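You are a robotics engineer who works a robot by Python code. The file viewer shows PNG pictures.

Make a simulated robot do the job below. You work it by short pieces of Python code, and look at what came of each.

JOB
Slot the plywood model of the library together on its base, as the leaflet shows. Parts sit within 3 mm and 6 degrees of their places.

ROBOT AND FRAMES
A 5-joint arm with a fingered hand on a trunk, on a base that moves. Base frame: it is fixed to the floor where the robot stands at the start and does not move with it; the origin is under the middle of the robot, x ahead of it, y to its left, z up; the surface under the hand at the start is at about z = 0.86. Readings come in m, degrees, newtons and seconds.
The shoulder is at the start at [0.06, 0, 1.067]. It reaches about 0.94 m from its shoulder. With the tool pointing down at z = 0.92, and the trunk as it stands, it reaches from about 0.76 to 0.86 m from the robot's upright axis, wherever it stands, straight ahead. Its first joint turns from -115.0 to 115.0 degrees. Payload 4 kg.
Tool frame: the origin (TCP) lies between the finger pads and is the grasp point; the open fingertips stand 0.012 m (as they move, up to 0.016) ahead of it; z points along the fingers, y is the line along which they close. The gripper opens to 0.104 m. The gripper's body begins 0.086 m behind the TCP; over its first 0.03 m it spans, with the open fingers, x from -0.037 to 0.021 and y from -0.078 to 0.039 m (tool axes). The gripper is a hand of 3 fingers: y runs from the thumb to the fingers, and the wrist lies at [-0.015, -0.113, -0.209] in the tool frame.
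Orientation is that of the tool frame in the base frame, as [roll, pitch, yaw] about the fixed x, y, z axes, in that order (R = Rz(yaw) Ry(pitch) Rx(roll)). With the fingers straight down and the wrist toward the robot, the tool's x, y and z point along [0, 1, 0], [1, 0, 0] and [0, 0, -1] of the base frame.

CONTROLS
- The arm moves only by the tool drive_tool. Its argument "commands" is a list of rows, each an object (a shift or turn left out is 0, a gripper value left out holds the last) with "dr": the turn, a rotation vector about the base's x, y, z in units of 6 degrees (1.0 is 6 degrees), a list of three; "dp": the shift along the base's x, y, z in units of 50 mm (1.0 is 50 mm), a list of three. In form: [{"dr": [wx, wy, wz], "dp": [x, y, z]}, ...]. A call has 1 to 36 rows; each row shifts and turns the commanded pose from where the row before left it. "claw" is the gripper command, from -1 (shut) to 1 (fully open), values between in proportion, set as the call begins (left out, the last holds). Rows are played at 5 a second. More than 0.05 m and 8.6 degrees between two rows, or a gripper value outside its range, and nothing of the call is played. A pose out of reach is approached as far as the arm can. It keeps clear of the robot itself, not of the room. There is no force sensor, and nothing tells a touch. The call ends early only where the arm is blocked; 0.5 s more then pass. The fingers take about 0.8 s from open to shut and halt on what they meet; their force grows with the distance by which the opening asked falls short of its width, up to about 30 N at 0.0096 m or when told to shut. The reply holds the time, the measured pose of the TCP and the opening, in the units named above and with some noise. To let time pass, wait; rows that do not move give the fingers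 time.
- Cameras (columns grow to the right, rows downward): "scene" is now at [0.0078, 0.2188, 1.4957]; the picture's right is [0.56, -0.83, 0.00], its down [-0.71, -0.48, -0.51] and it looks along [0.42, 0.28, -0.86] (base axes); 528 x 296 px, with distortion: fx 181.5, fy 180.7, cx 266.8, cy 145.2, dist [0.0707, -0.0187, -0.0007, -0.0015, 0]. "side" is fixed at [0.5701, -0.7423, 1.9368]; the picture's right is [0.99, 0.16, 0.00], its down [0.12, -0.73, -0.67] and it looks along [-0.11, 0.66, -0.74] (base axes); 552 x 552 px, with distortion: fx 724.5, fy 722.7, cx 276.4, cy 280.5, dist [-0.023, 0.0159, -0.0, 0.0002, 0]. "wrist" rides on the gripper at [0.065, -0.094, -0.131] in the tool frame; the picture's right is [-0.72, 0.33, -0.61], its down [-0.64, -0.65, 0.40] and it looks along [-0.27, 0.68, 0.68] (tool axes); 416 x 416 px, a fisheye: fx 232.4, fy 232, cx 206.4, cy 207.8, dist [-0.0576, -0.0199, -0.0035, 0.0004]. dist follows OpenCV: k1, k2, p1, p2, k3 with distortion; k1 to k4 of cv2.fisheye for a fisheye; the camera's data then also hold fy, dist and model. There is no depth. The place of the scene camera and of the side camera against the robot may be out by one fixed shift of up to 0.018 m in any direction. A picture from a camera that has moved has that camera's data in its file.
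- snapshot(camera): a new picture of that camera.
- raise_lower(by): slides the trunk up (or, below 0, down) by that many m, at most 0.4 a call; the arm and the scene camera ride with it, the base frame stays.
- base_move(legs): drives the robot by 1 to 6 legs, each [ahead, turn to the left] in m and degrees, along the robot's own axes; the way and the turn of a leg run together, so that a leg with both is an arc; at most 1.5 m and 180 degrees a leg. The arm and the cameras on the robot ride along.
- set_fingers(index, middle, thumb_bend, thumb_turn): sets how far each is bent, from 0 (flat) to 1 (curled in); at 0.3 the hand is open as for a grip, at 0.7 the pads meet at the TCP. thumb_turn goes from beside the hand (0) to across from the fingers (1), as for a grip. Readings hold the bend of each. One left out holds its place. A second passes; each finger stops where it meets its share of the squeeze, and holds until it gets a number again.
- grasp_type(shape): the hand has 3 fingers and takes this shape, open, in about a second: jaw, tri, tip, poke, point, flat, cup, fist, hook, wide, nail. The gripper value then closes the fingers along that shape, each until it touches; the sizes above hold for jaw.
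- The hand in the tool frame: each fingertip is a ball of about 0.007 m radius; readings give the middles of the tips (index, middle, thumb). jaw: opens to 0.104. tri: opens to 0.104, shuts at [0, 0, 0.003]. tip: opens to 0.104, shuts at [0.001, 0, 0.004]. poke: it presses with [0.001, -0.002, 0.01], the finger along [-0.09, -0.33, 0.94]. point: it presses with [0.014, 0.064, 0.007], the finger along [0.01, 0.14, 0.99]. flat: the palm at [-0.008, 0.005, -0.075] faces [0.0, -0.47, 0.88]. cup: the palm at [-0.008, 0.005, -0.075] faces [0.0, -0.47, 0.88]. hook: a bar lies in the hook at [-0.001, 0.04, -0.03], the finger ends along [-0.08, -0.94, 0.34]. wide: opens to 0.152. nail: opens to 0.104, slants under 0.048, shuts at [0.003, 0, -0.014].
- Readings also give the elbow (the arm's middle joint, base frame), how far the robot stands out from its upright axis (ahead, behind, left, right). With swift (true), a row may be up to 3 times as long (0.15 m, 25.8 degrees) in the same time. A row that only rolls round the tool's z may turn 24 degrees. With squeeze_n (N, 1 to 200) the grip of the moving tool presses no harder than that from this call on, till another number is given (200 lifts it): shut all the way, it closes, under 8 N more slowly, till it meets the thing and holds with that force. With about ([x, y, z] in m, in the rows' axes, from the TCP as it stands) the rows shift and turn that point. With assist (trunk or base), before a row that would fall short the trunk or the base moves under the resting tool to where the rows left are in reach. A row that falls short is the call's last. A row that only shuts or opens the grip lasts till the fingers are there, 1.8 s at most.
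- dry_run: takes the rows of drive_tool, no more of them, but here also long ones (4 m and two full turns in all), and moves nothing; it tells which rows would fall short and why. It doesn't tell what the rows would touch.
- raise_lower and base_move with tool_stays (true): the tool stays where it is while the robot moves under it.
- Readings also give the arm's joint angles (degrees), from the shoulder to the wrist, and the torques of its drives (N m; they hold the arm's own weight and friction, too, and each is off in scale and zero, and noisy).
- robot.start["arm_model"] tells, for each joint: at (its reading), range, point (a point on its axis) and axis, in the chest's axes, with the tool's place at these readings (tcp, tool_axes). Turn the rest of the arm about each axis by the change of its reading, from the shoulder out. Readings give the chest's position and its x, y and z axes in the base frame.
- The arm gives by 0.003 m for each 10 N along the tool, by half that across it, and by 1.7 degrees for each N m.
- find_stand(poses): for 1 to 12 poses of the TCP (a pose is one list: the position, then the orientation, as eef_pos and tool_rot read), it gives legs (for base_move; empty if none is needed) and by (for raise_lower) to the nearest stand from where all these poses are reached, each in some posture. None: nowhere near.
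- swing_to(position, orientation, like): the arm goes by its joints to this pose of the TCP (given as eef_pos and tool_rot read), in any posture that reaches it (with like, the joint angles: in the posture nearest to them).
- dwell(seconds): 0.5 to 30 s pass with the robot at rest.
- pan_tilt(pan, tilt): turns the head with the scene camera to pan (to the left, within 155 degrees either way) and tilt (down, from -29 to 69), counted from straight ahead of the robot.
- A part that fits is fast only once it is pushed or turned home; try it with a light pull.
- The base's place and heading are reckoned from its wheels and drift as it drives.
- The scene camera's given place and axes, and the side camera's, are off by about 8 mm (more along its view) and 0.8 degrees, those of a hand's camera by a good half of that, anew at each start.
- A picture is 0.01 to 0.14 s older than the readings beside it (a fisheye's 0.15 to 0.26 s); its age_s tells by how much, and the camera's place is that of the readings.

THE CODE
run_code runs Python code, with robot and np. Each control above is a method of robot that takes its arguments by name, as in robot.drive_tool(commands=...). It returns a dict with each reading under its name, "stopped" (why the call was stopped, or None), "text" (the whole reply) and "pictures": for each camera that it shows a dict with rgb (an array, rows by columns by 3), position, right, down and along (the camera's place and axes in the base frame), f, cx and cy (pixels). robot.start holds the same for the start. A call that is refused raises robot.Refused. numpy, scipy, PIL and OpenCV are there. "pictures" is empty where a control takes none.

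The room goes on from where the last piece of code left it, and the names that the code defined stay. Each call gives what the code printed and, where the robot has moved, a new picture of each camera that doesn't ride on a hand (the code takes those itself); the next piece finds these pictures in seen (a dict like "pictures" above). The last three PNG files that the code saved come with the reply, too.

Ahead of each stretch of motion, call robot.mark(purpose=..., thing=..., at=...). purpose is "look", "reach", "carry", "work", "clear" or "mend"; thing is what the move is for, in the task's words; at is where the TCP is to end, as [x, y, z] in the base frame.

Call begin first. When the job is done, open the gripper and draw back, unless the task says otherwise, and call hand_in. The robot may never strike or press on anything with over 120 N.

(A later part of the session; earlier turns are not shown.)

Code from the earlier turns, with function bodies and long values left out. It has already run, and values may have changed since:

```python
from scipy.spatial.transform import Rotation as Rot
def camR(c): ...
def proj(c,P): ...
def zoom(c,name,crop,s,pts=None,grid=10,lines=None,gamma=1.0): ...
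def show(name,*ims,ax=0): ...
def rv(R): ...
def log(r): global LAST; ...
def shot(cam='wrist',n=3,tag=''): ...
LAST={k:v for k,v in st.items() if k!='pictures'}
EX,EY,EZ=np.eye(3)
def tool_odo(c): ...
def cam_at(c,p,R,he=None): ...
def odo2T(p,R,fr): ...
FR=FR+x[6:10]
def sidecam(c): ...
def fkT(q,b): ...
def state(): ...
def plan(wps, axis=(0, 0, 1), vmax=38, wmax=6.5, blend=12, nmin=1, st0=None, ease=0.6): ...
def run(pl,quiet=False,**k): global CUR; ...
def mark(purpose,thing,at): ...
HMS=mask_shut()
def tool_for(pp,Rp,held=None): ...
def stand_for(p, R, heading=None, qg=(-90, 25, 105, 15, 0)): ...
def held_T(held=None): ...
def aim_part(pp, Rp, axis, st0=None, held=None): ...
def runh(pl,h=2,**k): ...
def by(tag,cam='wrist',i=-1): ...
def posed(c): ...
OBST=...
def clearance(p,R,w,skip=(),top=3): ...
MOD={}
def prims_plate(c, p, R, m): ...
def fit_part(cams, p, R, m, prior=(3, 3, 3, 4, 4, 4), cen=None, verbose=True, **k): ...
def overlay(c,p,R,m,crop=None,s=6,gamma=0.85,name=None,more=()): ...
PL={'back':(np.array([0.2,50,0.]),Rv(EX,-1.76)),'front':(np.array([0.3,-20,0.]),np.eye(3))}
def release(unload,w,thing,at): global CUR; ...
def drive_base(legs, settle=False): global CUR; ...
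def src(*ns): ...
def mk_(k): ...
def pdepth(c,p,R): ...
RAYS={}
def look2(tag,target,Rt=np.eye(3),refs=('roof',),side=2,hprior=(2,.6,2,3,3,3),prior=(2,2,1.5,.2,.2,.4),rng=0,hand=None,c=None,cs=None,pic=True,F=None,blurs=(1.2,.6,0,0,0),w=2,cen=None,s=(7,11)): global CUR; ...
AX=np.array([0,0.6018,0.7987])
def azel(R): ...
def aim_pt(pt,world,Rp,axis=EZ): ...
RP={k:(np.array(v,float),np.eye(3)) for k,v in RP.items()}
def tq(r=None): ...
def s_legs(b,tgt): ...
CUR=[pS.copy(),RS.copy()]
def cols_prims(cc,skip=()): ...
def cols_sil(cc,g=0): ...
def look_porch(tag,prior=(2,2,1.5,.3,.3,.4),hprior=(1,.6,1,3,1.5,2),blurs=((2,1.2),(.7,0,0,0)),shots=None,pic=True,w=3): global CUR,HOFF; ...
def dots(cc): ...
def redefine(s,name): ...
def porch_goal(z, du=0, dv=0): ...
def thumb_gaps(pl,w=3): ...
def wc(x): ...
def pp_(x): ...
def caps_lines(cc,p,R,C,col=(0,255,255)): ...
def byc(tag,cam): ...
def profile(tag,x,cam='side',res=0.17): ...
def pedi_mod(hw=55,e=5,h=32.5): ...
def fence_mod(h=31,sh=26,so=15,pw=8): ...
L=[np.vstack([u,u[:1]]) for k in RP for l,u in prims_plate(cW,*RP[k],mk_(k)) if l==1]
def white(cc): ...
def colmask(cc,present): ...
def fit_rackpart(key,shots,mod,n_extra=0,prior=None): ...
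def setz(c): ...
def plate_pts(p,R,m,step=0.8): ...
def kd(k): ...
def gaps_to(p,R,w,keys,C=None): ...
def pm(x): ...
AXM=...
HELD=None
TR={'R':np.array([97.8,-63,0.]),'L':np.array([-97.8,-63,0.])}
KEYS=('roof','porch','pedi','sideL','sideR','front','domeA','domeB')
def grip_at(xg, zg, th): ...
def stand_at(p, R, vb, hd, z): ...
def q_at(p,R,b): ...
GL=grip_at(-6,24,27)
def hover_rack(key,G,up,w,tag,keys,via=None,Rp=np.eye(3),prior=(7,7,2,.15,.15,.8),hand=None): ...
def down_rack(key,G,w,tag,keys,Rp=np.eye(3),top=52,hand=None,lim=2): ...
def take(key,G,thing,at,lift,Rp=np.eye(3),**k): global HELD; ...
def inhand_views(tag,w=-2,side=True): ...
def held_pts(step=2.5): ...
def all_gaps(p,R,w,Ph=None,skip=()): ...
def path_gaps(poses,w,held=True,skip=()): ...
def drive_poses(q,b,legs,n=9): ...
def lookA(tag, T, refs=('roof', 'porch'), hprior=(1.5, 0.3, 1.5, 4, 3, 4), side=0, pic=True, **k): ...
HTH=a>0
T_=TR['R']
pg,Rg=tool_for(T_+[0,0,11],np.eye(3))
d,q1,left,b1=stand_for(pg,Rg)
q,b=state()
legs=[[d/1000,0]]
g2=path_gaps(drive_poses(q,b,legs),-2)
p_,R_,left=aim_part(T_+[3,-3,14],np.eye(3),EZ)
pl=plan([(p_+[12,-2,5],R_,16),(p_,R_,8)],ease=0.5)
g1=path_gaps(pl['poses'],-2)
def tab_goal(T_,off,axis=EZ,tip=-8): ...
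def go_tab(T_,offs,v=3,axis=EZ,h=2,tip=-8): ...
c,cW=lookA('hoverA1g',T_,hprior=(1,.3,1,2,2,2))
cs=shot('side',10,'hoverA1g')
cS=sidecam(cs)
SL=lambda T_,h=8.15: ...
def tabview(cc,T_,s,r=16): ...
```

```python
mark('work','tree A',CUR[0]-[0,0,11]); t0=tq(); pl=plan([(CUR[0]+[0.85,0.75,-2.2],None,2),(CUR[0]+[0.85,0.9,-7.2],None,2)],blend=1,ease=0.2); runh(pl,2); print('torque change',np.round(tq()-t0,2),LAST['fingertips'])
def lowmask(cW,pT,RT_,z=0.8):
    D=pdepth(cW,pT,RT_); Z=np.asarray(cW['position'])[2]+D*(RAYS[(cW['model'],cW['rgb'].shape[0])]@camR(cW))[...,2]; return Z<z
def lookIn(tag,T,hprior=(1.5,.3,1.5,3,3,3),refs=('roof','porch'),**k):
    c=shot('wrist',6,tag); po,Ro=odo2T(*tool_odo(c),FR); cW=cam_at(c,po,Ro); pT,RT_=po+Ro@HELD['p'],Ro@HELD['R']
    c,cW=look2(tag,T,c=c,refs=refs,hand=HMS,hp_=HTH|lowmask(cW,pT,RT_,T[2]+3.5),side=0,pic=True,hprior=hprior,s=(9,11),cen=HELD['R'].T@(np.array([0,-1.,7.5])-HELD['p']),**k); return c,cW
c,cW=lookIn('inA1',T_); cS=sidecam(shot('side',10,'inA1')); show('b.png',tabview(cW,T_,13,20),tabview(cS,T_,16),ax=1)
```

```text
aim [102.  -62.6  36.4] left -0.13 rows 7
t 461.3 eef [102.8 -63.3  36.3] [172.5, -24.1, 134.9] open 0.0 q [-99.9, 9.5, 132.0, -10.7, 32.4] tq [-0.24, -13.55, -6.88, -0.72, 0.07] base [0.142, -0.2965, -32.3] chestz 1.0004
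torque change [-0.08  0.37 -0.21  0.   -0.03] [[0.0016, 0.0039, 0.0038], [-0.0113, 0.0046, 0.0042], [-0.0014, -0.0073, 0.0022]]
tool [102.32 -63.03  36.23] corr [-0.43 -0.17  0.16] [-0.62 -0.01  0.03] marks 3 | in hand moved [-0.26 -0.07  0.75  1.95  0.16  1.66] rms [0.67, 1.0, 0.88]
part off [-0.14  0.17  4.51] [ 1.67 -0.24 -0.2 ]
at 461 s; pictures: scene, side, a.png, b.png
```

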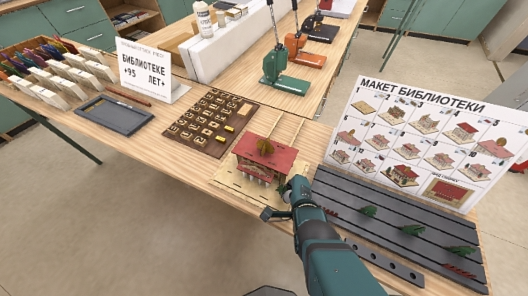

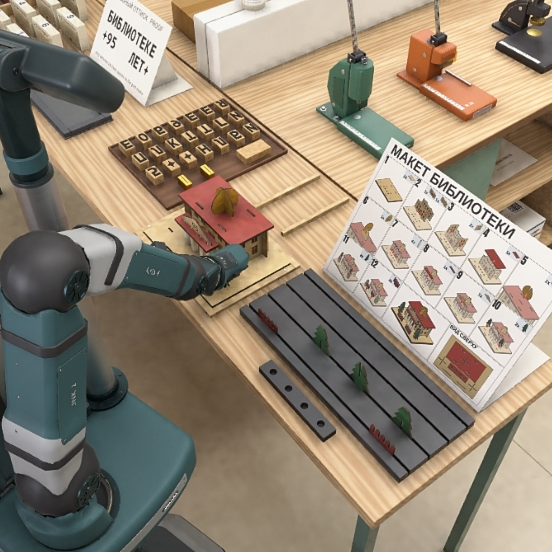

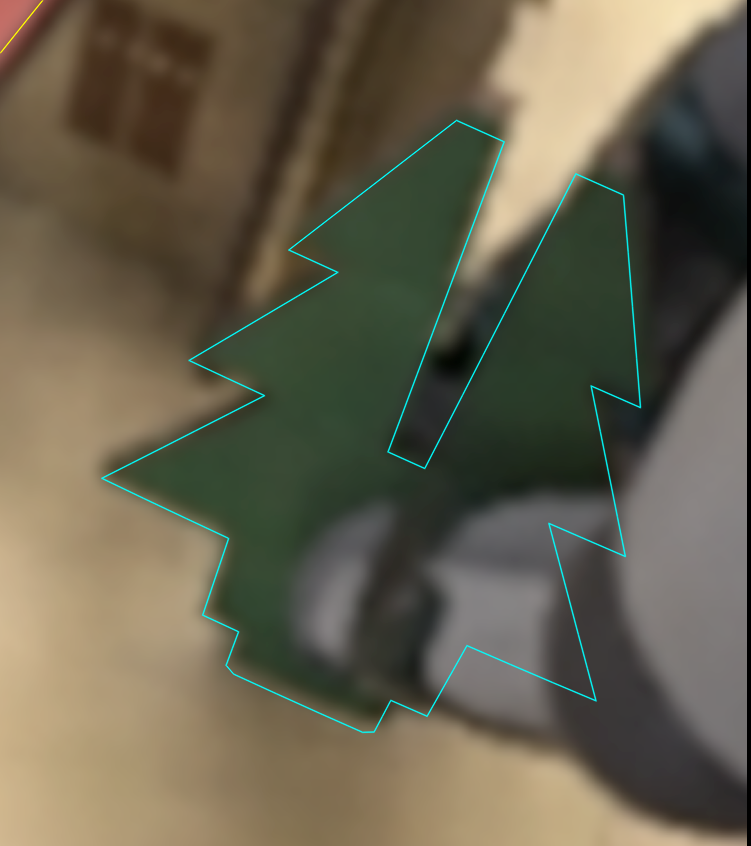

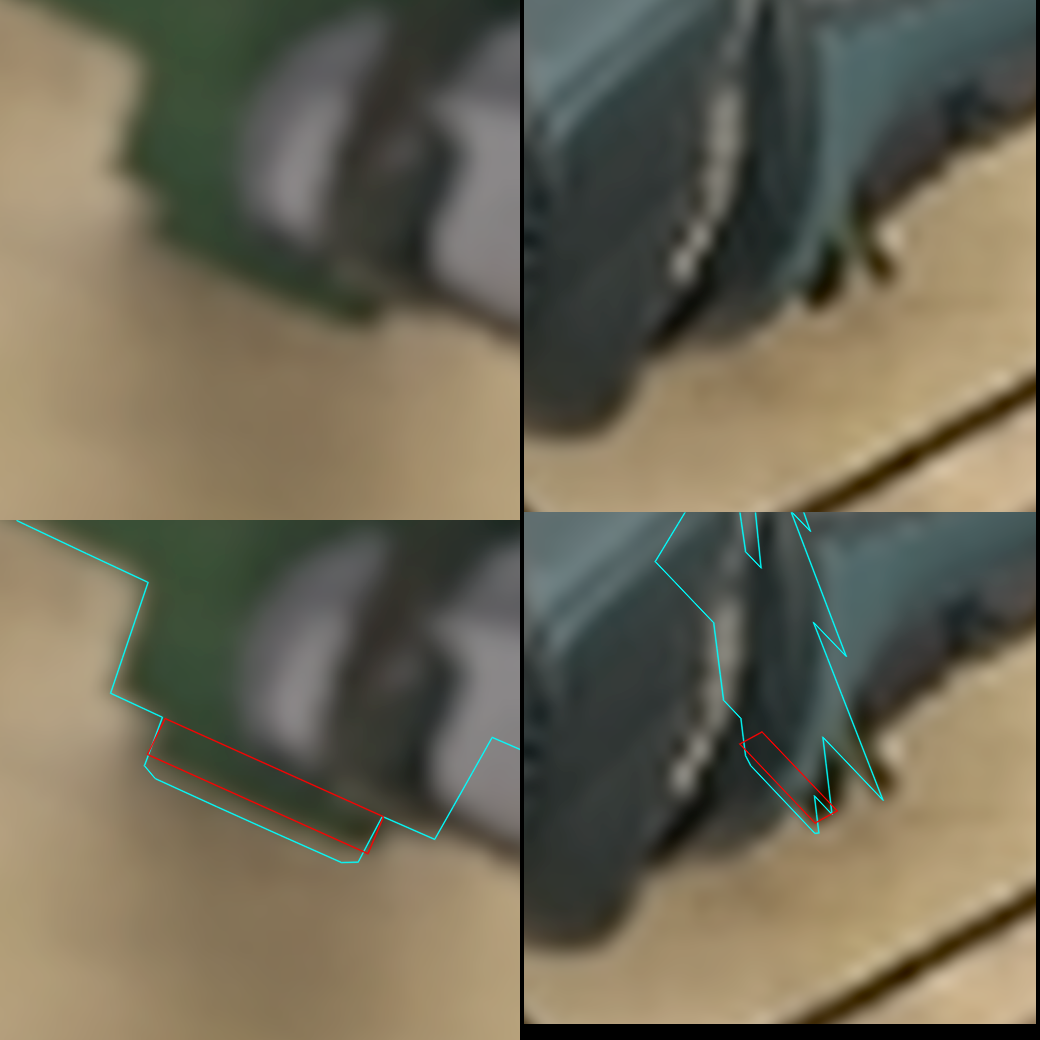

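```python
pl=plan([(CUR[0]+[0,0.6,-3.5],None,2.2),(CUR[0]+[0,0.6,-7.4],None,2.2)],ease=0,blend=1); zc=pl['end'][0][2]; runh(pl,2); print('torque change',np.round(tq()-t0,2),LAST['fingertips'])
c,cW=lookIn('inA1b',T_); print('pressed by',CUR[0][2]-zc); cS=sidecam(shot('side',10,'inA1b')); show('b.png',tabview(cW,T_,13,20),tabview(cS,T_,16),ax=1)
```

```text
aim [102.3 -62.4  28.8] left -0.03 rows 6
t 462.7 eef [101.6 -63.7  29.6] [172.5, -24.1, 134.9] open 0.0 q [-99.9, 10.4, 132.1, -11.8, 32.4] tq [-0.3, -10.97, -4.49, -0.08, -0.03] base [0.142, -0.2965, -32.3] chestz 1.0005
torque change [-0.14  2.95  2.18  0.64 -0.13] [[0.0016, 0.0039, 0.0038], [-0.0113, 0.0046, 0.0042], [-0.0014, -0.0073, 0.0022]]
tool [102.51 -62.5   30.11] corr [ 0.26  0.62 -0.02] [-0.55  0.03 -0.05] marks 3 | in hand moved [-0.02  0.    0.33 -1.    0.18 -0.83] rms [0.64, 1.12, 0.93]
part off [-0.07  0.34 -1.27] [ 0.75 -0.03 -1.06]
pressed by 1.2865779344553658
at 463 s; pictures: scene, side, a.png, b.png
```

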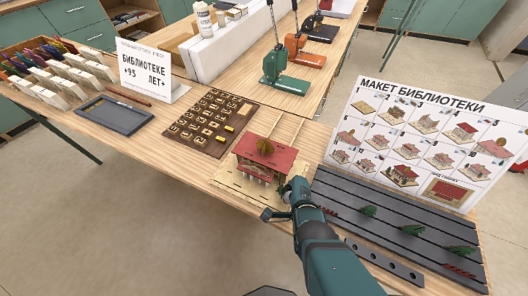

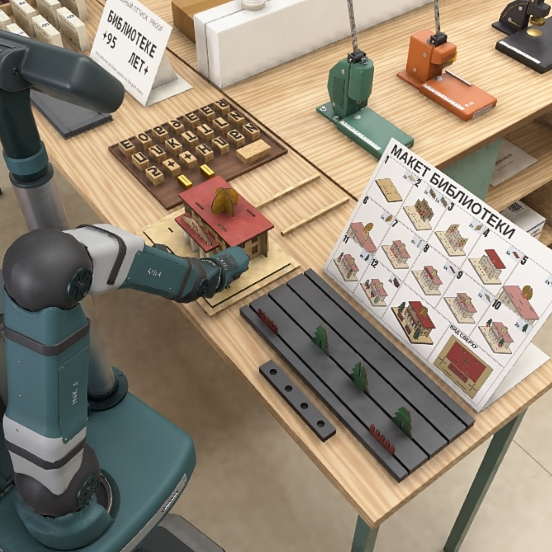

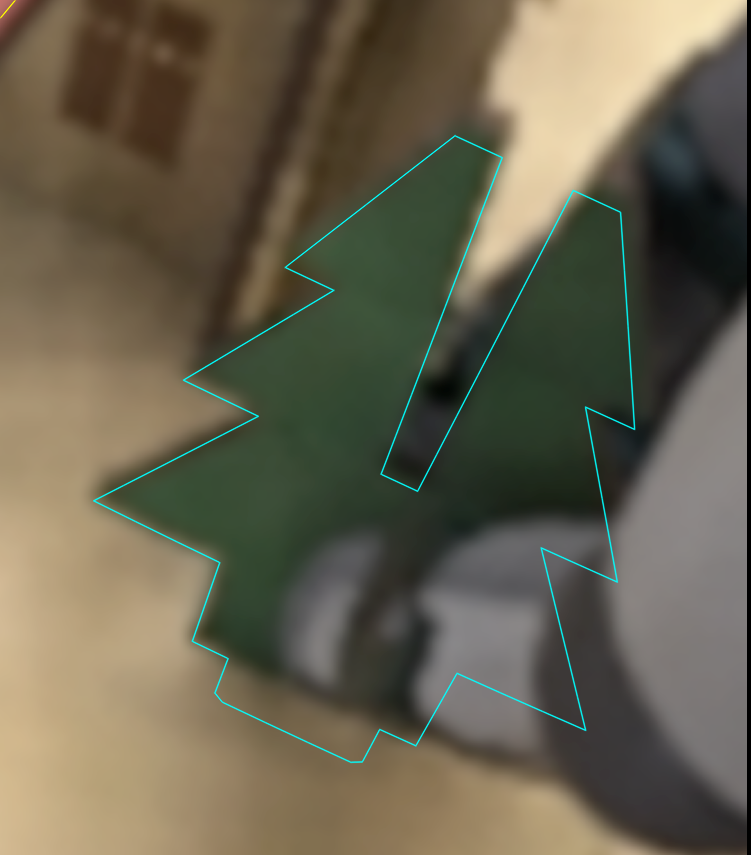

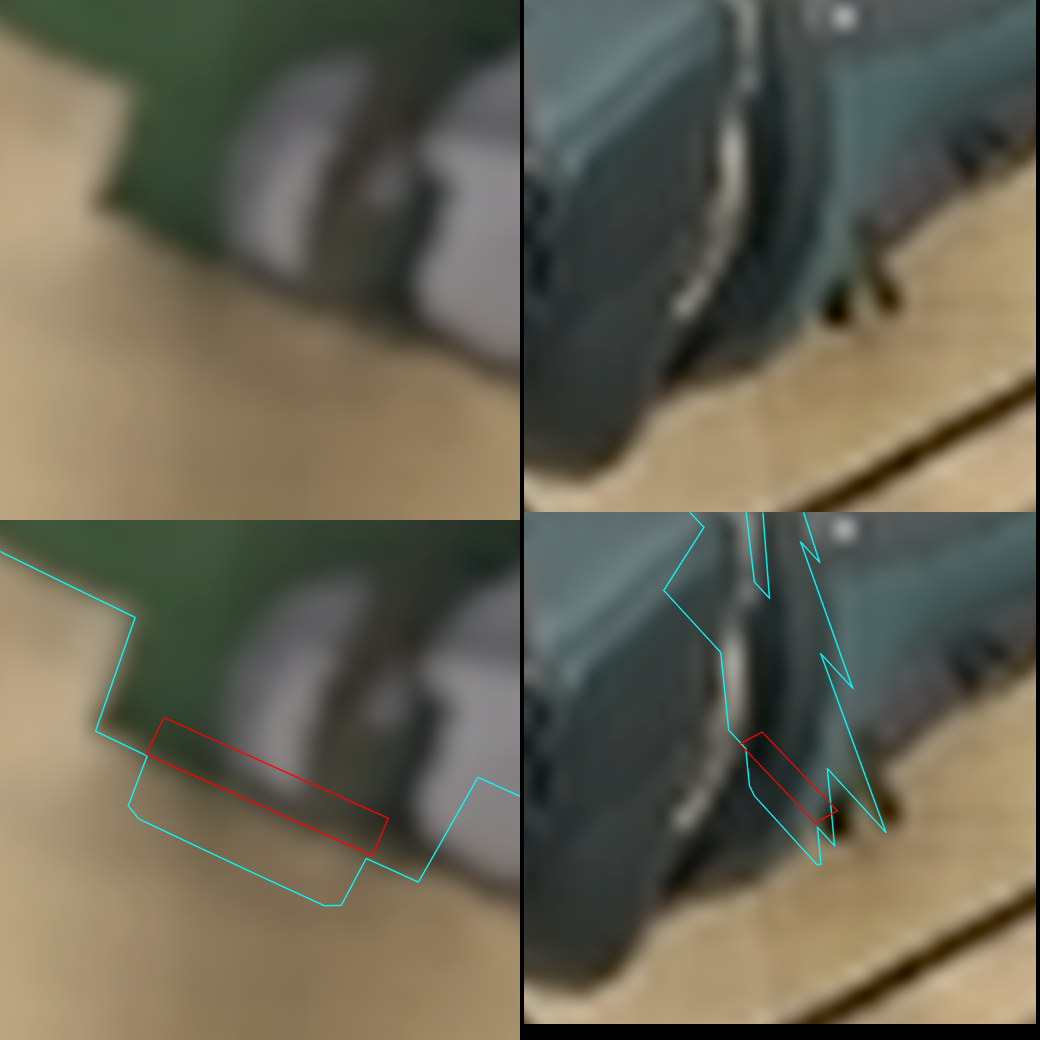

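```python
PL['treeAR']=(TR['R'].copy(),np.eye(3)); KEYS=KEYS+('treeAR',); print(mk_('treeAR') is MOD['treeA'])
q,b=state(); pg,Rg=tool_for(*RP['treeA2'],held=GL); S5=stand_at(pg,Rg,-518,0,b[3]); legs=s_legs(b,S5); print(np.round(S5,1),q_at(pg,Rg,S5),np.round(legs,3),clearance(pg,Rg,18,skip=('treeA2',)))
qh=q_at(pg+[0,0,80],Rg,S5)[0]; pc,Rc=fkT(qh,b); print(np.round(pc))
pl=plan([(CUR[0]+[9,0,6],None,7),(CUR[0]+[36,0,26],None,16),(CUR[0]+[80,0,75],None,34),(pc,Rc,42)],blend=15,ease=0.35)
print(path_gaps(pl['poses'],14,False),path_gaps(pl['poses'][5:],14,False),path_gaps(drive_poses(qh,b,legs),18,False),len(pl['rows']),robot.dry_run(commands=pl['rows'])['text'][:25])
```

```text
True
[  95.5 -518.     0.   133.7] (array([-62.5,  19.4, 117.6,  -7.9, -35.8]), -0.0) [[ -0.098 -25.595]
 [ -0.098  10.135]] [(8.4, 'rack', 0), (28.7, 'table', 0), (47.9, 'treeB1', 5)]
[477.  56. 110.]
[(4.3, 'front', 4)] [(20.4, 'treeAR', 3)] [(23.4, 'treeA2', 3)] 16 every row is in reach
fin
at 463 s; pictures: scene, side
```

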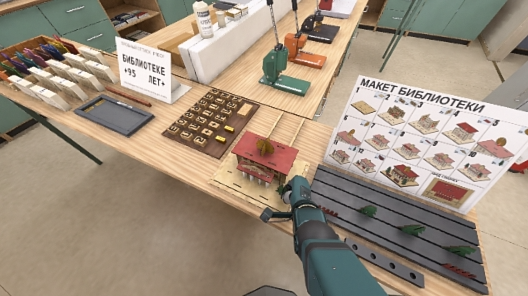

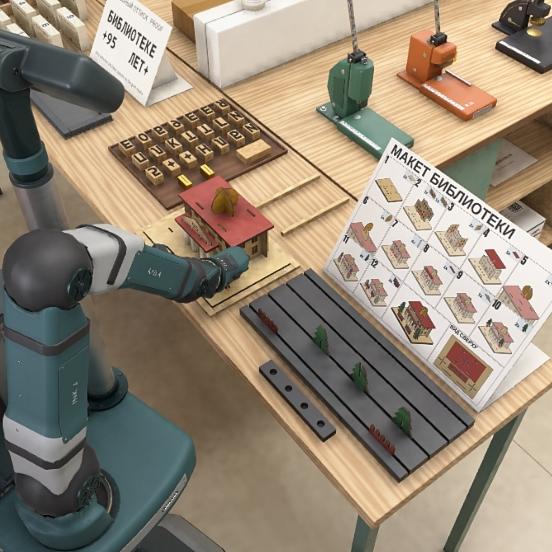

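```python
release(1.3,14,'tree A',CUR[0]+[70,0,90]); HELD=None
pl=plan([(CUR[0]+[9,0,6],None,7),(CUR[0]+[36,0,26],None,16),(CUR[0]+[75,0,90],None,30)],blend=15,ease=0.35); q,b=state(); legs=s_legs(b,S5)
g2=path_gaps(drive_poses(pl['q'],b,legs),14,False); print(path_gaps(pl['poses'],14,False),g2); assert g2[0][0]>15
run(pl); mark('reach','tree A',pg); drive_base(legs)
c,cW=hover_rack('treeA2',GL,68,18,'overtreeA2',['treeA2','treeB1','fence2'],via=lambda p,R:[((p+CUR[0])/2+[0,0,12],Rot.from_matrix([R,CUR[1]]).mean().as_matrix(),42)],prior=(9,9,2,.15,.15,1))
cS=sidecam(shot('side',12,'treeARdone')); cS['up']=EZ; (pp,RR),vs=fit_part([dict(cS,mask=lowmask(cS,*PL['treeAR'],1.5))],*PL['treeAR'],MOD['treeA'],prior=(.3,.3,1,4,3,1.5),cen=np.array([0,0,-2.])); print(np.round(pp,2),np.round(rv(RR),2)); show('b.png',overlay(cS,pp,RR,MOD['treeA'],s=14))
```

```text
[(4.3, 'front', 4)] [(25.9, 'roof', 3)]
aim [177.5 -62.5 120.1] left -8.17 rows 8
t 466.3 eef [177.  -61.7 120.2] [172.2, -24.1, 126.9] open 0.0135 q [-91.7, -5.3, 132.4, 3.3, 32.5] tq [0.26, -9.04, -8.41, -0.76, -0.01] base [0.142, -0.2965, -32.3] chestz 1.0004
by legs [109.  -44.8 120.1] by wheels [109.8 -42.6 119.6] heading diff 0.14
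clear [(14.9, 'treeA2', 0), (18.6, 'treeA2', 0)] left 0.00 rows 13
left 0.38 [-90.  -5. 112.   5. -37.] [-63.  13. 132.  11.  29.]
aim [429.2  -9.9  98.4] left 0.00 rows 15
t 472.3 eef [428.8 -11.4  98.3] [174.2, 27.1, 131.0] open 0.0169 q [-62.7, 13.2, 111.9, 5.7, -36.9] tq [0.27, -16.9, -7.97, -0.79, 0.1] base [0.0113, -0.1445, -47.7] chestz 1.001
seen [423.8  -7.9  97.8] turn [  5.19 -27.09  -0.11] corr [-4.64  3.41 -0.34 -0.13  0.02 -0.2 ] sd [1.5 0.2 0.5] [('g0', 61), ('g1', 62), ('g2', 74), ('g3', 83), ('B', 3), ('R0', 5)] []
tool [424.8   -7.45  96.81] corr [-3.62  3.85 -1.31] [ 0.04  0.12 -0.07] sd [0.08 0.11 0.15] [1.14, 0.76, 0.81]
fit [-0.02  0.04 -0.22  3.73  2.7  -0.31] sd [0.29 0.27 0.81 0.52 0.77 0.89] last 0.37 rms [0.99]
[ 97.87 -63.09  -0.22] [ 3.73  2.7  -0.31]
at 472 s; pictures: scene, side, a.png, b.png
```

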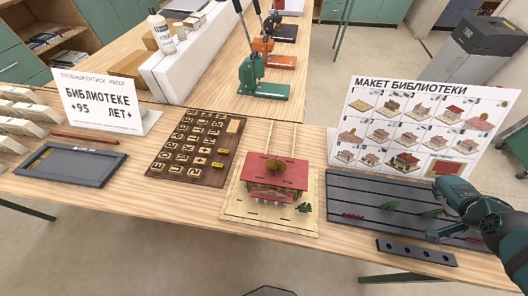

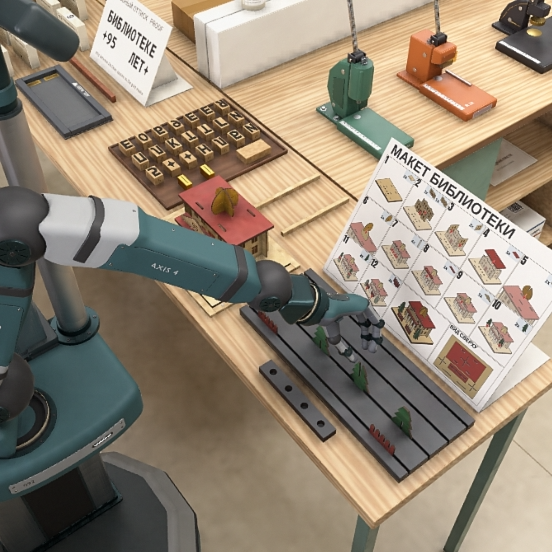

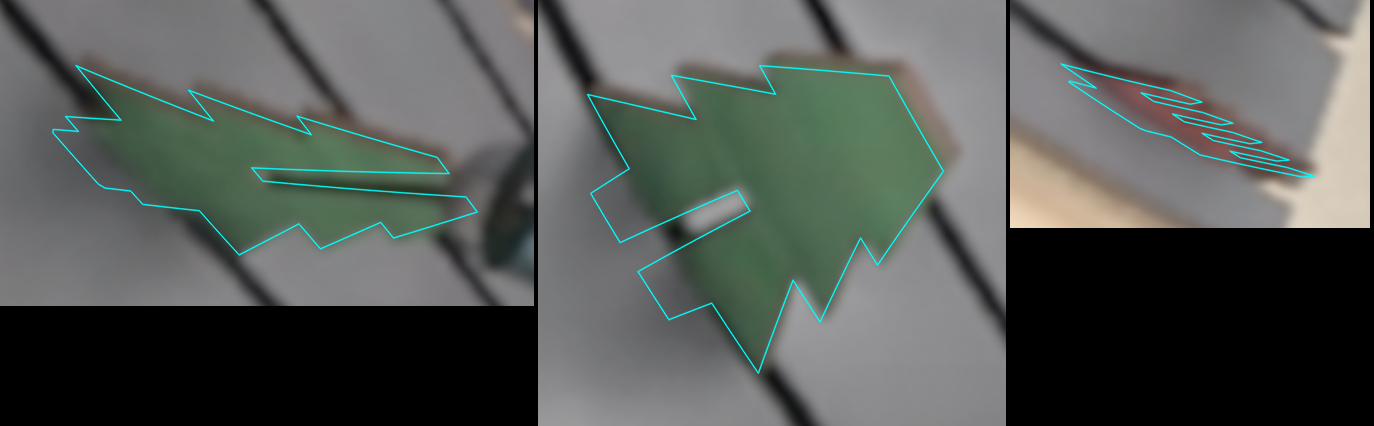

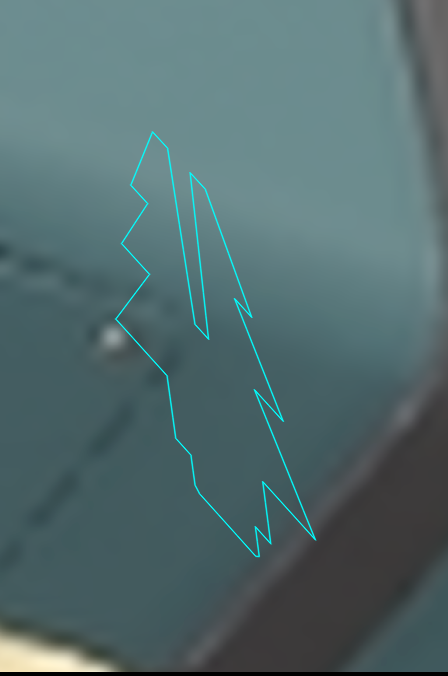

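```python
c=down_rack('treeA2',GL,18,'pregripA2',['treeA2','treeB1'])
pg,Rg=tool_for(*RP['treeA2'],held=GL); assert np.linalg.norm(CUR[0]-pg)<2.5
take('treeA2',GL,'tree A',tool_for(TR['L'],np.eye(3),GL)[0],[(0,0,40),(-16,-32,52)],squeeze_n=14)
c=inhand_views('liftA2')
```

```text
clear [(7.0, 'treeA2', 0), (7.0, 'treeA2', 0)] left -0.00 rows 6
left -0.19
aim [429.2  -9.8  30.4] left -0.00 rows 8
t 473.9 eef [429.5  -9.4  28.6] [174.2, 27.0, 130.4] open 0.0169 q [-62.2, 19.6, 115.6, -4.4, -36.9] tq [-0.26, -18.23, -7.41, -0.66, 0.09] base [0.0113, -0.1445, -47.7] chestz 1.001
seen [429.  -10.2  30.4] turn [  5.02 -27.22  -0.85] corr [ 0.   -0.36  1.39 -0.14 -0.15 -0.33] sd [2.  0.4 0.5] [('g0', 19), ('g1', 46), ('g2', 57), ('g3', 58)] []
tool [429.57  -9.83  29.97] corr [ 0.56 -0.02  0.92] [ 0.01 -0.06 -0.23] sd [0.05 0.14 0.12] [0.85, 0.69]
tips on the part [[-10.5, 18.4, 20.6], [4.4, 17.8, 29.1], [-6.2, -14.9, 23.3]] off [ 0.38 -0.01 -0.46]
0.0001 [[0.0059, 0.0035, 0.0054], [-0.0117, 0.0048, 0.0036], [0.0001, -0.0083, 0.0024]]
aim [413.2 -41.8  82.4] left -0.11 rows 9
t 477.6 eef [413.6 -43.1  83.3] [174.3, 27.1, 130.4] open 0.0001 q [-62.1, 9.1, 120.0, 1.7, -37.0] tq [-0.25, -14.63, -8.24, -0.65, 0.06] base [0.0113, -0.1445, -47.7] chestz 1.001
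0.0001 [[0.0043, 0.0046, 0.0044], [-0.0126, 0.0051, 0.0032], [-0.0008, -0.0078, 0.0033]]
moved [ 0.25 -0.02  1.35 -4.09  1.71  0.38] sd [0.41 0.34 0.4  0.47 0.05 0.64] turn in the room [-2.1  1.5 -0.1] rms 0.74 tips [[-11.2, 7.5, 20.1], [3.7, 6.7, 28.2], [-6.9, -4.7, 21.4]]
at 478 s; pictures: scene, side, a.png
```

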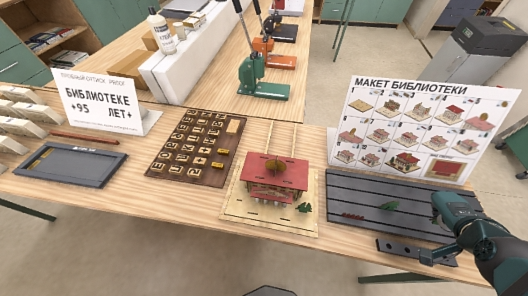

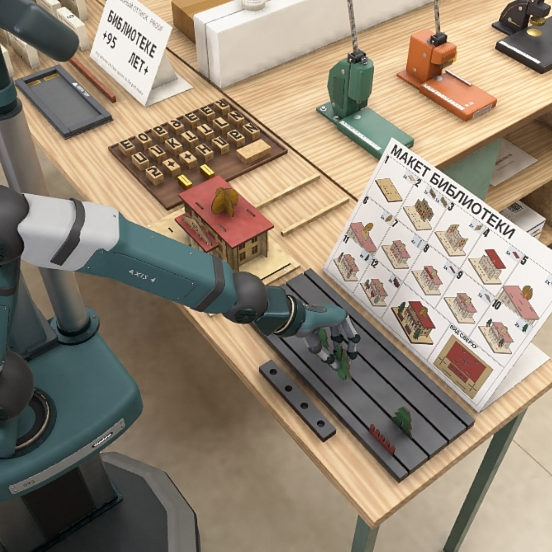

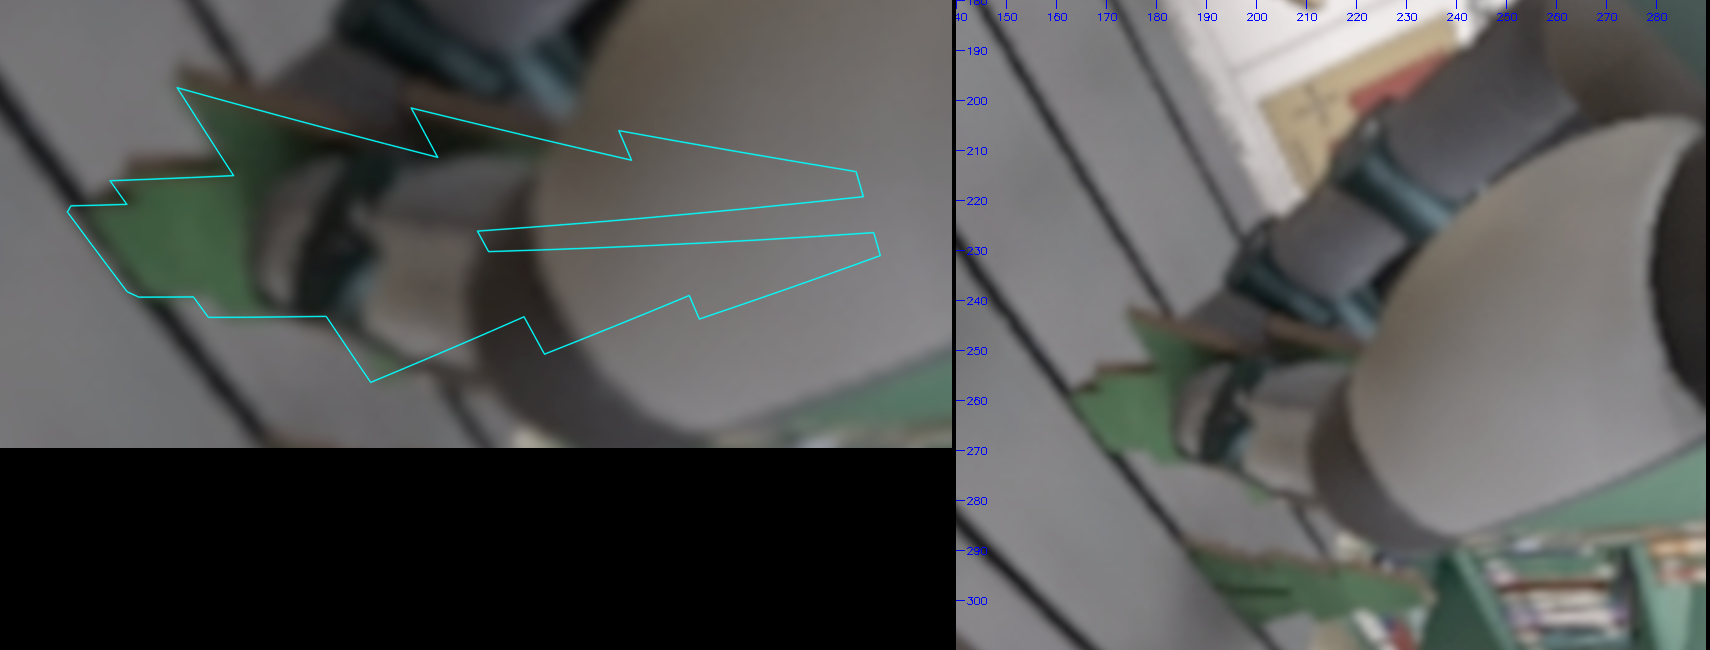

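```python
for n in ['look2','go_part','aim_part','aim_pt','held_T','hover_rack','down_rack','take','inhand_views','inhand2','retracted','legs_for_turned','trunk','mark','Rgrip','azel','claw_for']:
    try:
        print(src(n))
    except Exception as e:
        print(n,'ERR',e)
q,b=state(); print(q,b); print(HELD); print(held_T())
pg,Rg=tool_for(TR['L']+[0,0,12],np.eye(3)); print(pg,azel(Rg)); print(stand_for(pg,Rg))
```

```text
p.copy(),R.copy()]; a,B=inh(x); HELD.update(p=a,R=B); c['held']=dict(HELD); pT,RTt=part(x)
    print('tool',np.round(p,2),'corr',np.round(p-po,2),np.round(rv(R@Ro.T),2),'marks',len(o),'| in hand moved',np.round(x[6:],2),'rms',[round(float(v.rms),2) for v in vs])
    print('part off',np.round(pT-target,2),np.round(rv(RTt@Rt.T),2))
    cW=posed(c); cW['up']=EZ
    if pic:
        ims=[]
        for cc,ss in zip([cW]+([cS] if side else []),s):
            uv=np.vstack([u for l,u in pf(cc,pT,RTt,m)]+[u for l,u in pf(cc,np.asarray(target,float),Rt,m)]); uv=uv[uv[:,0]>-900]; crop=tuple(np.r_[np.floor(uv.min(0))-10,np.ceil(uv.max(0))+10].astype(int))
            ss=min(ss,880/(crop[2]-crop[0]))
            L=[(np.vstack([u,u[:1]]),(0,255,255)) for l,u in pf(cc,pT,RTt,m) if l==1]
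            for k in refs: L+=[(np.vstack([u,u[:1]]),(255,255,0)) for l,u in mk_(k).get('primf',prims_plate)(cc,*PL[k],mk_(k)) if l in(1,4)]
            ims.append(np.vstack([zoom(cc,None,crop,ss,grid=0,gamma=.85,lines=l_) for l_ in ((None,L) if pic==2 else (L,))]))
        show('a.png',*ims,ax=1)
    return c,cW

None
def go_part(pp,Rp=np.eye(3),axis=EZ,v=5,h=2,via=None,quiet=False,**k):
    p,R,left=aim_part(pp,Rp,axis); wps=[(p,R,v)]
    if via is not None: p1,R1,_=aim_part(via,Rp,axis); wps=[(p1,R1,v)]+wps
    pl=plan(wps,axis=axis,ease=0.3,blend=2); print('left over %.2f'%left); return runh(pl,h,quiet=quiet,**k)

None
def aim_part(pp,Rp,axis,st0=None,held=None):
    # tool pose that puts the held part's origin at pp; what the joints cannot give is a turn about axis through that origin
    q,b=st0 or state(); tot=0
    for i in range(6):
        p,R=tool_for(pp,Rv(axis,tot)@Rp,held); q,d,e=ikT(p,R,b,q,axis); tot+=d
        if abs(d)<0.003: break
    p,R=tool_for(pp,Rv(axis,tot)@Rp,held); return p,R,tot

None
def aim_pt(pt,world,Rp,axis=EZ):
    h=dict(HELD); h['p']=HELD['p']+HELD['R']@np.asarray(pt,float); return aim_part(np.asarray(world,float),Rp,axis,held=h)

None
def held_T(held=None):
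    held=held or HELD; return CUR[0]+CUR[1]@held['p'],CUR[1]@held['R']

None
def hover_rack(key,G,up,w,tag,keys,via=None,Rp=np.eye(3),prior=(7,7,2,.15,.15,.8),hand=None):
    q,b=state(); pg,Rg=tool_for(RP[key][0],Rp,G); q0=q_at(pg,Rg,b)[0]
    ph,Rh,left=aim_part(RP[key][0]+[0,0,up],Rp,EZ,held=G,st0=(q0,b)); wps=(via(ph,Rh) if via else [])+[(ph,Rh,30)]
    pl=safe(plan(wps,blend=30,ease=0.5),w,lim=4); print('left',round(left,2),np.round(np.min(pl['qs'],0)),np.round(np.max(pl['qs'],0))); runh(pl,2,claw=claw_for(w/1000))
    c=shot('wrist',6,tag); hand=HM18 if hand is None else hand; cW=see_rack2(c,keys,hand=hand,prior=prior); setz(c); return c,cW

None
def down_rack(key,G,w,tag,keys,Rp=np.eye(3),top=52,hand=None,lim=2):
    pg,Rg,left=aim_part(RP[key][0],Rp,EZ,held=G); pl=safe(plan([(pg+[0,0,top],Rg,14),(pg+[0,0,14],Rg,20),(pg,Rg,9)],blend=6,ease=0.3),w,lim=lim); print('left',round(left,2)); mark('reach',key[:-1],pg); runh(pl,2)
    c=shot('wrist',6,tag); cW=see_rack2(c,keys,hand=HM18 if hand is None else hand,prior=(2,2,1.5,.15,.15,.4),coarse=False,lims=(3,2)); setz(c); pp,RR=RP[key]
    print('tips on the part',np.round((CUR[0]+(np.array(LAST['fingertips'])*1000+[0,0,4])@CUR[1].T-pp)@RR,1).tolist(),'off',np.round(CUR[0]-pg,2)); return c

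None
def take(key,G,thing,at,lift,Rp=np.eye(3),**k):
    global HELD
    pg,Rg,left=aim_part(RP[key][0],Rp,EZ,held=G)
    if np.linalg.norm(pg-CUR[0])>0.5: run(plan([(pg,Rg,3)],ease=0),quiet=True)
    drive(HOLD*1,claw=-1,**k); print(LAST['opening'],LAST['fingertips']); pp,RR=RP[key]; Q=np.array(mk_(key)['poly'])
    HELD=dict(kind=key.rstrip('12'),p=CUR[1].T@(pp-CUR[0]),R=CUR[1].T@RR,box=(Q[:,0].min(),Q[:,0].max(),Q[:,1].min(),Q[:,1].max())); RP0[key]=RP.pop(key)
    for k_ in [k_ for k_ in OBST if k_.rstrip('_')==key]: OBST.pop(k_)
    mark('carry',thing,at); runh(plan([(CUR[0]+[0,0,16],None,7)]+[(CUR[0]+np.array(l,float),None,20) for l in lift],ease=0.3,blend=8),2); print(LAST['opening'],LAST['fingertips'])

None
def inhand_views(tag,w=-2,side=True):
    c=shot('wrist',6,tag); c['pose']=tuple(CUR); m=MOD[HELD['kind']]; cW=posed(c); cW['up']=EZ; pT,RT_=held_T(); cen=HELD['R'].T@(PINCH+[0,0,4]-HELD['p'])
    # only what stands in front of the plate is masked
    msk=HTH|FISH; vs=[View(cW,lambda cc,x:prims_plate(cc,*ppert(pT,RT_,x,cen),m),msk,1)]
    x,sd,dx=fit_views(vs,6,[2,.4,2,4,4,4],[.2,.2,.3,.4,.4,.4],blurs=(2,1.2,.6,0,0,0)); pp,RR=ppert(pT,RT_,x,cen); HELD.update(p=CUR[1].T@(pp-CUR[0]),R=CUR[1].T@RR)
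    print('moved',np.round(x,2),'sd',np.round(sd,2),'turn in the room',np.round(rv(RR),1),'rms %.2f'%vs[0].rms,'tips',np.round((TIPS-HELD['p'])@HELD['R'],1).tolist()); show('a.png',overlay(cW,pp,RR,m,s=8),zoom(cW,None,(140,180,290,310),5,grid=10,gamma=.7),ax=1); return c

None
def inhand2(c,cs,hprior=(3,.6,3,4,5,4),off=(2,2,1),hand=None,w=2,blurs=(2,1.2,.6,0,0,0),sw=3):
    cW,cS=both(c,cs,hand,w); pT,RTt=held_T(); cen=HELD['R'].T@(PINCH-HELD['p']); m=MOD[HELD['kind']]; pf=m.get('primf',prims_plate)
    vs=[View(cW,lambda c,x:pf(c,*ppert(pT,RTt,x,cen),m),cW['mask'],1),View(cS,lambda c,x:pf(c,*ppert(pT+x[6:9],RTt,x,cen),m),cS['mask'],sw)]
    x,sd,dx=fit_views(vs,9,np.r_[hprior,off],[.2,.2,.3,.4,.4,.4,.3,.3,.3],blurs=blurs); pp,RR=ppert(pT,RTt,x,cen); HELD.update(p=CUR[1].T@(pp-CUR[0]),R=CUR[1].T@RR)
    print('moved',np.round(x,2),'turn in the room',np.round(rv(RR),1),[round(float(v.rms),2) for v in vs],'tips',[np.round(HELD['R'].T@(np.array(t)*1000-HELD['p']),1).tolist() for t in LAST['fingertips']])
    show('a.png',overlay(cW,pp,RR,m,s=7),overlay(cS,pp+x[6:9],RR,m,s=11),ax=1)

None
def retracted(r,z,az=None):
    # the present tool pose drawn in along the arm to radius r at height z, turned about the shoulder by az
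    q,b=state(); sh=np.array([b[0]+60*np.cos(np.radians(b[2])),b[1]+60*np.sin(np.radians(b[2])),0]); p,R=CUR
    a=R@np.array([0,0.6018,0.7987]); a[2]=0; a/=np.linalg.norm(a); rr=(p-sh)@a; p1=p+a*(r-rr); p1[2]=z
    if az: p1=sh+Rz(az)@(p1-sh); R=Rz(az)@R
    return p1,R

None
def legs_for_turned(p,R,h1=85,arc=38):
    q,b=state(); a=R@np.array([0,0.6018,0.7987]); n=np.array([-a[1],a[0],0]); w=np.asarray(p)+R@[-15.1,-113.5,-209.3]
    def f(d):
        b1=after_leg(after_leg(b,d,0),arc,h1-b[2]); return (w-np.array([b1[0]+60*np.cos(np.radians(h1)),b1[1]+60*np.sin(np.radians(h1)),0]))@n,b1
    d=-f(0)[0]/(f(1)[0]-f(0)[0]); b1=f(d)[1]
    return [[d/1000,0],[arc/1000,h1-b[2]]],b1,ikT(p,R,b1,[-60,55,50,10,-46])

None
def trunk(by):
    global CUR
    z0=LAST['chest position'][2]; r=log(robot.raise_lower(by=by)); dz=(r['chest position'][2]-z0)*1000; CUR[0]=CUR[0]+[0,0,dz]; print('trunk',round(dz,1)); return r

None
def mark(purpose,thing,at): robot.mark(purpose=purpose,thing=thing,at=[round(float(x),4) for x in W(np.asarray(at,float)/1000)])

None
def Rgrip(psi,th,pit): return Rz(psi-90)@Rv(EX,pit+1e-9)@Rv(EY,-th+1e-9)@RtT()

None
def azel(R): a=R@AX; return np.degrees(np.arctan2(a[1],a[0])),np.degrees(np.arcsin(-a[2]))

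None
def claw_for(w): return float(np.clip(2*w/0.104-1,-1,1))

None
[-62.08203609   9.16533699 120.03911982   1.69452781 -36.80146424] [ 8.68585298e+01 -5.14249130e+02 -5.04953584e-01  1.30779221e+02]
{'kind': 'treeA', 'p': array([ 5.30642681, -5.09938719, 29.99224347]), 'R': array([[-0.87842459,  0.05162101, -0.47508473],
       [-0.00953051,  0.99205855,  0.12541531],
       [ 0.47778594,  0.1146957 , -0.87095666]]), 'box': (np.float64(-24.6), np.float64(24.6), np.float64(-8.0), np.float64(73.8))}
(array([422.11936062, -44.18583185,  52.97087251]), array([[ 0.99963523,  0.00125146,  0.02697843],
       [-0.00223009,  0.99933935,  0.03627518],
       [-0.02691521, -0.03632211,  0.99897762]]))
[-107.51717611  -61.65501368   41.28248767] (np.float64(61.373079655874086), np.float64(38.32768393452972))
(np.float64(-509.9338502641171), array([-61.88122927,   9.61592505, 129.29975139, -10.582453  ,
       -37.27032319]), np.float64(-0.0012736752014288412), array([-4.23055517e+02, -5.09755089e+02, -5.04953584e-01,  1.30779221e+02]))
at 478 s; pictures: none, as the robot has not moved
```

```python
q,b=state()
for vv,zz in((-115,46),(-125,46),(-135,50),(-125,60)):
    pT,RT_=held_T(); a=CUR[1]@AX; a[2]=0; a/=np.linalg.norm(a)
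    p1=CUR[0]+a*((vv-pT[1])/a[1]); p1[2]+=zz-pT[2]
    try:
        pl=plan([(p1,CUR[1],20)],ease=0.5)
        print(vv,zz,np.round(pl['q'],1),'left',round(pl['left'],2),path_gaps(pl['poses'],-2))
        pg,Rg=tool_for(TR['L']+[0,0,12],np.eye(3)); d,q1,left,b1=stand_for(pg,Rg)
        legs=[[d/1000,0]]
        print('  drive',path_gaps(drive_poses(pl['q'],b,legs,n=40),-2), np.round(fkT(pl['q'],b1)[0],1))
    except AssertionError as e: print(vv,zz,e)
print(OBST.keys())
```

```text
-115 46 [-62.1  -2.4 135.2  -1.9 -36.8] left -0.0 [(48.2, 'treeB1', 5), (35.3, 'holder')]
  drive [(5.2, 'pedi', 5), (35.3, 'holder')] [-135.  -108.1   75.5]
-125 46 [-62.1  -4.2 137.1  -2.1 -36.8] left -0.0 [(48.6, 'treeB1', 5), (35.3, 'holder')]
  drive [(15.3, 'pedi', 5), (35.3, 'holder')] [-140.5 -118.1   75.5]
-135 50 [-62.1  -6.6 138.8  -1.3 -36.8] left -0.0 [(49.6, 'treeB1', 4), (38.5, 'rack')]
  drive [(25.9, 'pedi', 5), (39.8, 'holder')] [-145.9 -128.1   79.5]
-125 60 [-62.1  -5.9 136.1   0.7 -36.8] left -0.0 [(51.2, 'treeB1', 4), (39.3, 'rack')]
  drive [(20.2, 'pedi', 5), (49.3, 'holder')] [-140.5 -118.1   89.5]
dict_keys(['table', 'rack', 'base', 'back', 'front', 'fence1', 'fence2', 'treeB1', 'treeB1_', 'treeB1__', 'treeB2', 'treeB2_', 'treeB2__', 'leaf0', 'leaf1', 'leaf2', 'leaf3', 'leaf4', 'leaf5', 'leaf6', 'leaf7', 'leaf8', 'btab-1', 'ftab-1', 'btab1', 'ftab1', 'sideL', 'sideR', 'roof', 'domeA', 'domeB', 'holder', 'pcol3', 'pcol2', 'pcol1', 'tray', 'stick', 'type', 'pcol0', 'porch', 'ppedi'])
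at 478 s; pictures: none, as the robot has not moved
```

```python
T=TR['L']; pg,Rg=tool_for(T+[0,0,12],np.eye(3)); mark('carry','tree',pg-[0,0,12])
pT,RT_=held_T(); a=CUR[1]@AX; a[2]=0; a/=np.linalg.norm(a)
p1=CUR[0]+a*((-135-pT[1])/a[1]); p1[2]+=50-pT[2]
run(plan([(p1,CUR[1],22)],ease=0.5))
d,q1,left,b1=stand_for(pg,Rg); print(d)
drive_base([[d/1000,0]])
print(state()); print(held_T())
c=shot('wrist',6,'tA2_0'); cW=posed(c); cW['up']=EZ
L=[]
for k in ('roof','porch','treeAR'): L+=[(np.vstack([u,u[:1]]),(255,255,0)) for l,u in mk_(k).get('primf',prims_plate)(cW,*PL[k],mk_(k)) if l in(1,4)]
L+=[(proj(cW,SL(T,8.15)),(255,0,0))]
show('a.png',zoom(cW,None,(60,60,360,360),3,grid=0,gamma=.85,lines=L))
```

```text
aim [ 364.  -132.6   79.5] left -0.00 rows 6
t 479.3 eef [ 362.9 -132.2   81.1] [174.1, 27.1, 130.4] open 0.0001 q [-62.1, -6.7, 138.8, -1.3, -36.9] tq [0.28, -7.74, -7.94, -0.61, 0.07] base [0.0113, -0.1445, -47.7] chestz 1.001
-509.93002490517955
by legs [-145.9 -128.1   79.5] by wheels [-150.3 -134.6   80.1] heading diff 0.08
(array([-62.11037647,  -6.65270894, 138.83782496,  -1.29991497,
       -36.9187263 ]), array([-425.40618472, -512.43939237,   -0.57335964,  130.98575232]))
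(array([-139.10033027, -133.78573695,   50.31097801]), array([[ 9.99675956e-01,  6.55076986e-04,  2.54470774e-02],
       [-1.59254543e-03,  9.99320013e-01,  3.68371510e-02],
       [-2.54056425e-02, -3.68657397e-02,  9.98997233e-01]]))
Traceback (most recent call last):
  File "code279", line 9, in <module>
    c=shot('wrist',6,'tA2_0'); cW=posed(c); cW['up']=EZ
                                  ~~~~~^^^
  File "code41", line 5, in posed
    d=cam_at(c,*c['pose']); return d
                ~^^^^^^^^
KeyError: 'pose'
at 482 s; pictures: scene, side
```

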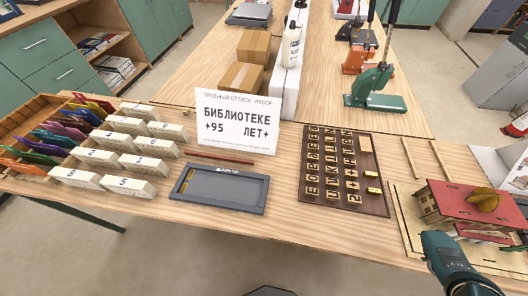

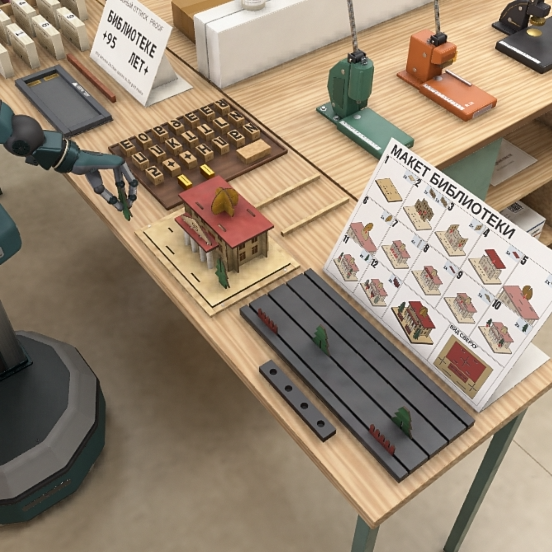

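```python
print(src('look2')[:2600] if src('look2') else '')
c['pose']=tuple(CUR); cW=posed(c); cW['up']=EZ
L=[]
for k in ('roof','porch','treeAR'): L+=[(np.vstack([u,u[:1]]),(255,255,0)) for l,u in mk_(k).get('primf',prims_plate)(cW,*PL[k],mk_(k)) if l in(1,4)]
L+=[(proj(cW,SL(T,8.15)),(255,0,0))]
show('a.png',zoom(cW,None,(60,60,360,360),3,grid=0,gamma=.85,lines=L))
```

```text
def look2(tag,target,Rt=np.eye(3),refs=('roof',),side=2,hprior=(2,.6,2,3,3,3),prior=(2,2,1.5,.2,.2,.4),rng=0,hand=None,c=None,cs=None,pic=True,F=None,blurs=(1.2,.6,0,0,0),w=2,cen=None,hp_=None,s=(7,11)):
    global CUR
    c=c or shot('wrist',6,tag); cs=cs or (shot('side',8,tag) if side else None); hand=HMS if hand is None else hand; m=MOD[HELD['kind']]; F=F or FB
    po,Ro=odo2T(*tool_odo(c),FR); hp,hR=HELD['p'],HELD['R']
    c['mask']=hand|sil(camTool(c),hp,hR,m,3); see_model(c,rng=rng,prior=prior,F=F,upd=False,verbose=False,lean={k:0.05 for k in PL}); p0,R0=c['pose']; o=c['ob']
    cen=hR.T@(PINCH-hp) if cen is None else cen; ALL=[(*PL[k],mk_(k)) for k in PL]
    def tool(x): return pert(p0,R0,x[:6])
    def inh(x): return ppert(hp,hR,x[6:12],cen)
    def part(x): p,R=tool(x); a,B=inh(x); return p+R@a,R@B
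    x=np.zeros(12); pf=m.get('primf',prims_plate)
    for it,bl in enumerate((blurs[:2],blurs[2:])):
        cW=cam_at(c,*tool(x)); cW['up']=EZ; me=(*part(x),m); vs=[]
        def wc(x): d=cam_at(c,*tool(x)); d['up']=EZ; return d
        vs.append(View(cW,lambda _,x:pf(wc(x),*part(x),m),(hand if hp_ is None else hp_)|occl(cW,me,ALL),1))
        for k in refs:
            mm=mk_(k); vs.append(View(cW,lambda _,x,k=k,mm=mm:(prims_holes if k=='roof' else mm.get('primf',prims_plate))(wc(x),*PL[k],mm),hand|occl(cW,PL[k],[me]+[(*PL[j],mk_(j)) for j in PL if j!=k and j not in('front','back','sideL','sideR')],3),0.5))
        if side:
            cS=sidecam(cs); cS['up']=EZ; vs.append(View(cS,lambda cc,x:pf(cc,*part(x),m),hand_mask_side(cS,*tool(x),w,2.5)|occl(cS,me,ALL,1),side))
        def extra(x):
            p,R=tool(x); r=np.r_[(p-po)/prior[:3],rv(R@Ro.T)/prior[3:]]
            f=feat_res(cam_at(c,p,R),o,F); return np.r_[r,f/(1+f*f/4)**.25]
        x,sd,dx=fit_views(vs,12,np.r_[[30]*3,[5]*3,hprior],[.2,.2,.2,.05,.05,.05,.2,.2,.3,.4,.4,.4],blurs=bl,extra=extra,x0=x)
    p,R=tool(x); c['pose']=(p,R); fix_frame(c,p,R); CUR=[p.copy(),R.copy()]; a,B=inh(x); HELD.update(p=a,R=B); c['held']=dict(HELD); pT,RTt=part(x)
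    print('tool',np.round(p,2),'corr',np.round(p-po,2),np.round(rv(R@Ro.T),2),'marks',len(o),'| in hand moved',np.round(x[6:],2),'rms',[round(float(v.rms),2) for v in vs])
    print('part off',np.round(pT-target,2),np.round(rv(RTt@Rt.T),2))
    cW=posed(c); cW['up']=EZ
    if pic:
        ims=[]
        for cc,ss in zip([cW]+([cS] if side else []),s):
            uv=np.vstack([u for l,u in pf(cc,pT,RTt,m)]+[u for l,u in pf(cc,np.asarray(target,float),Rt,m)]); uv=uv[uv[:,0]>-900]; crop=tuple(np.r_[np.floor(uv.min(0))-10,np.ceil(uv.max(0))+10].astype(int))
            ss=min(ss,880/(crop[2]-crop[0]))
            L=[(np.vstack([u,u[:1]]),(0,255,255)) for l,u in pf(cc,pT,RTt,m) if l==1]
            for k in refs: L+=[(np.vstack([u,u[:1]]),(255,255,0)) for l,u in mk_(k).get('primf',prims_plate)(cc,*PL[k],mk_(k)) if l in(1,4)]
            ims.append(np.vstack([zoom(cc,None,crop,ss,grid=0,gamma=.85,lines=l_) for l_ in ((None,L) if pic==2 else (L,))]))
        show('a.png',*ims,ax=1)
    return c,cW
at 482 s; pictures: a.png
```

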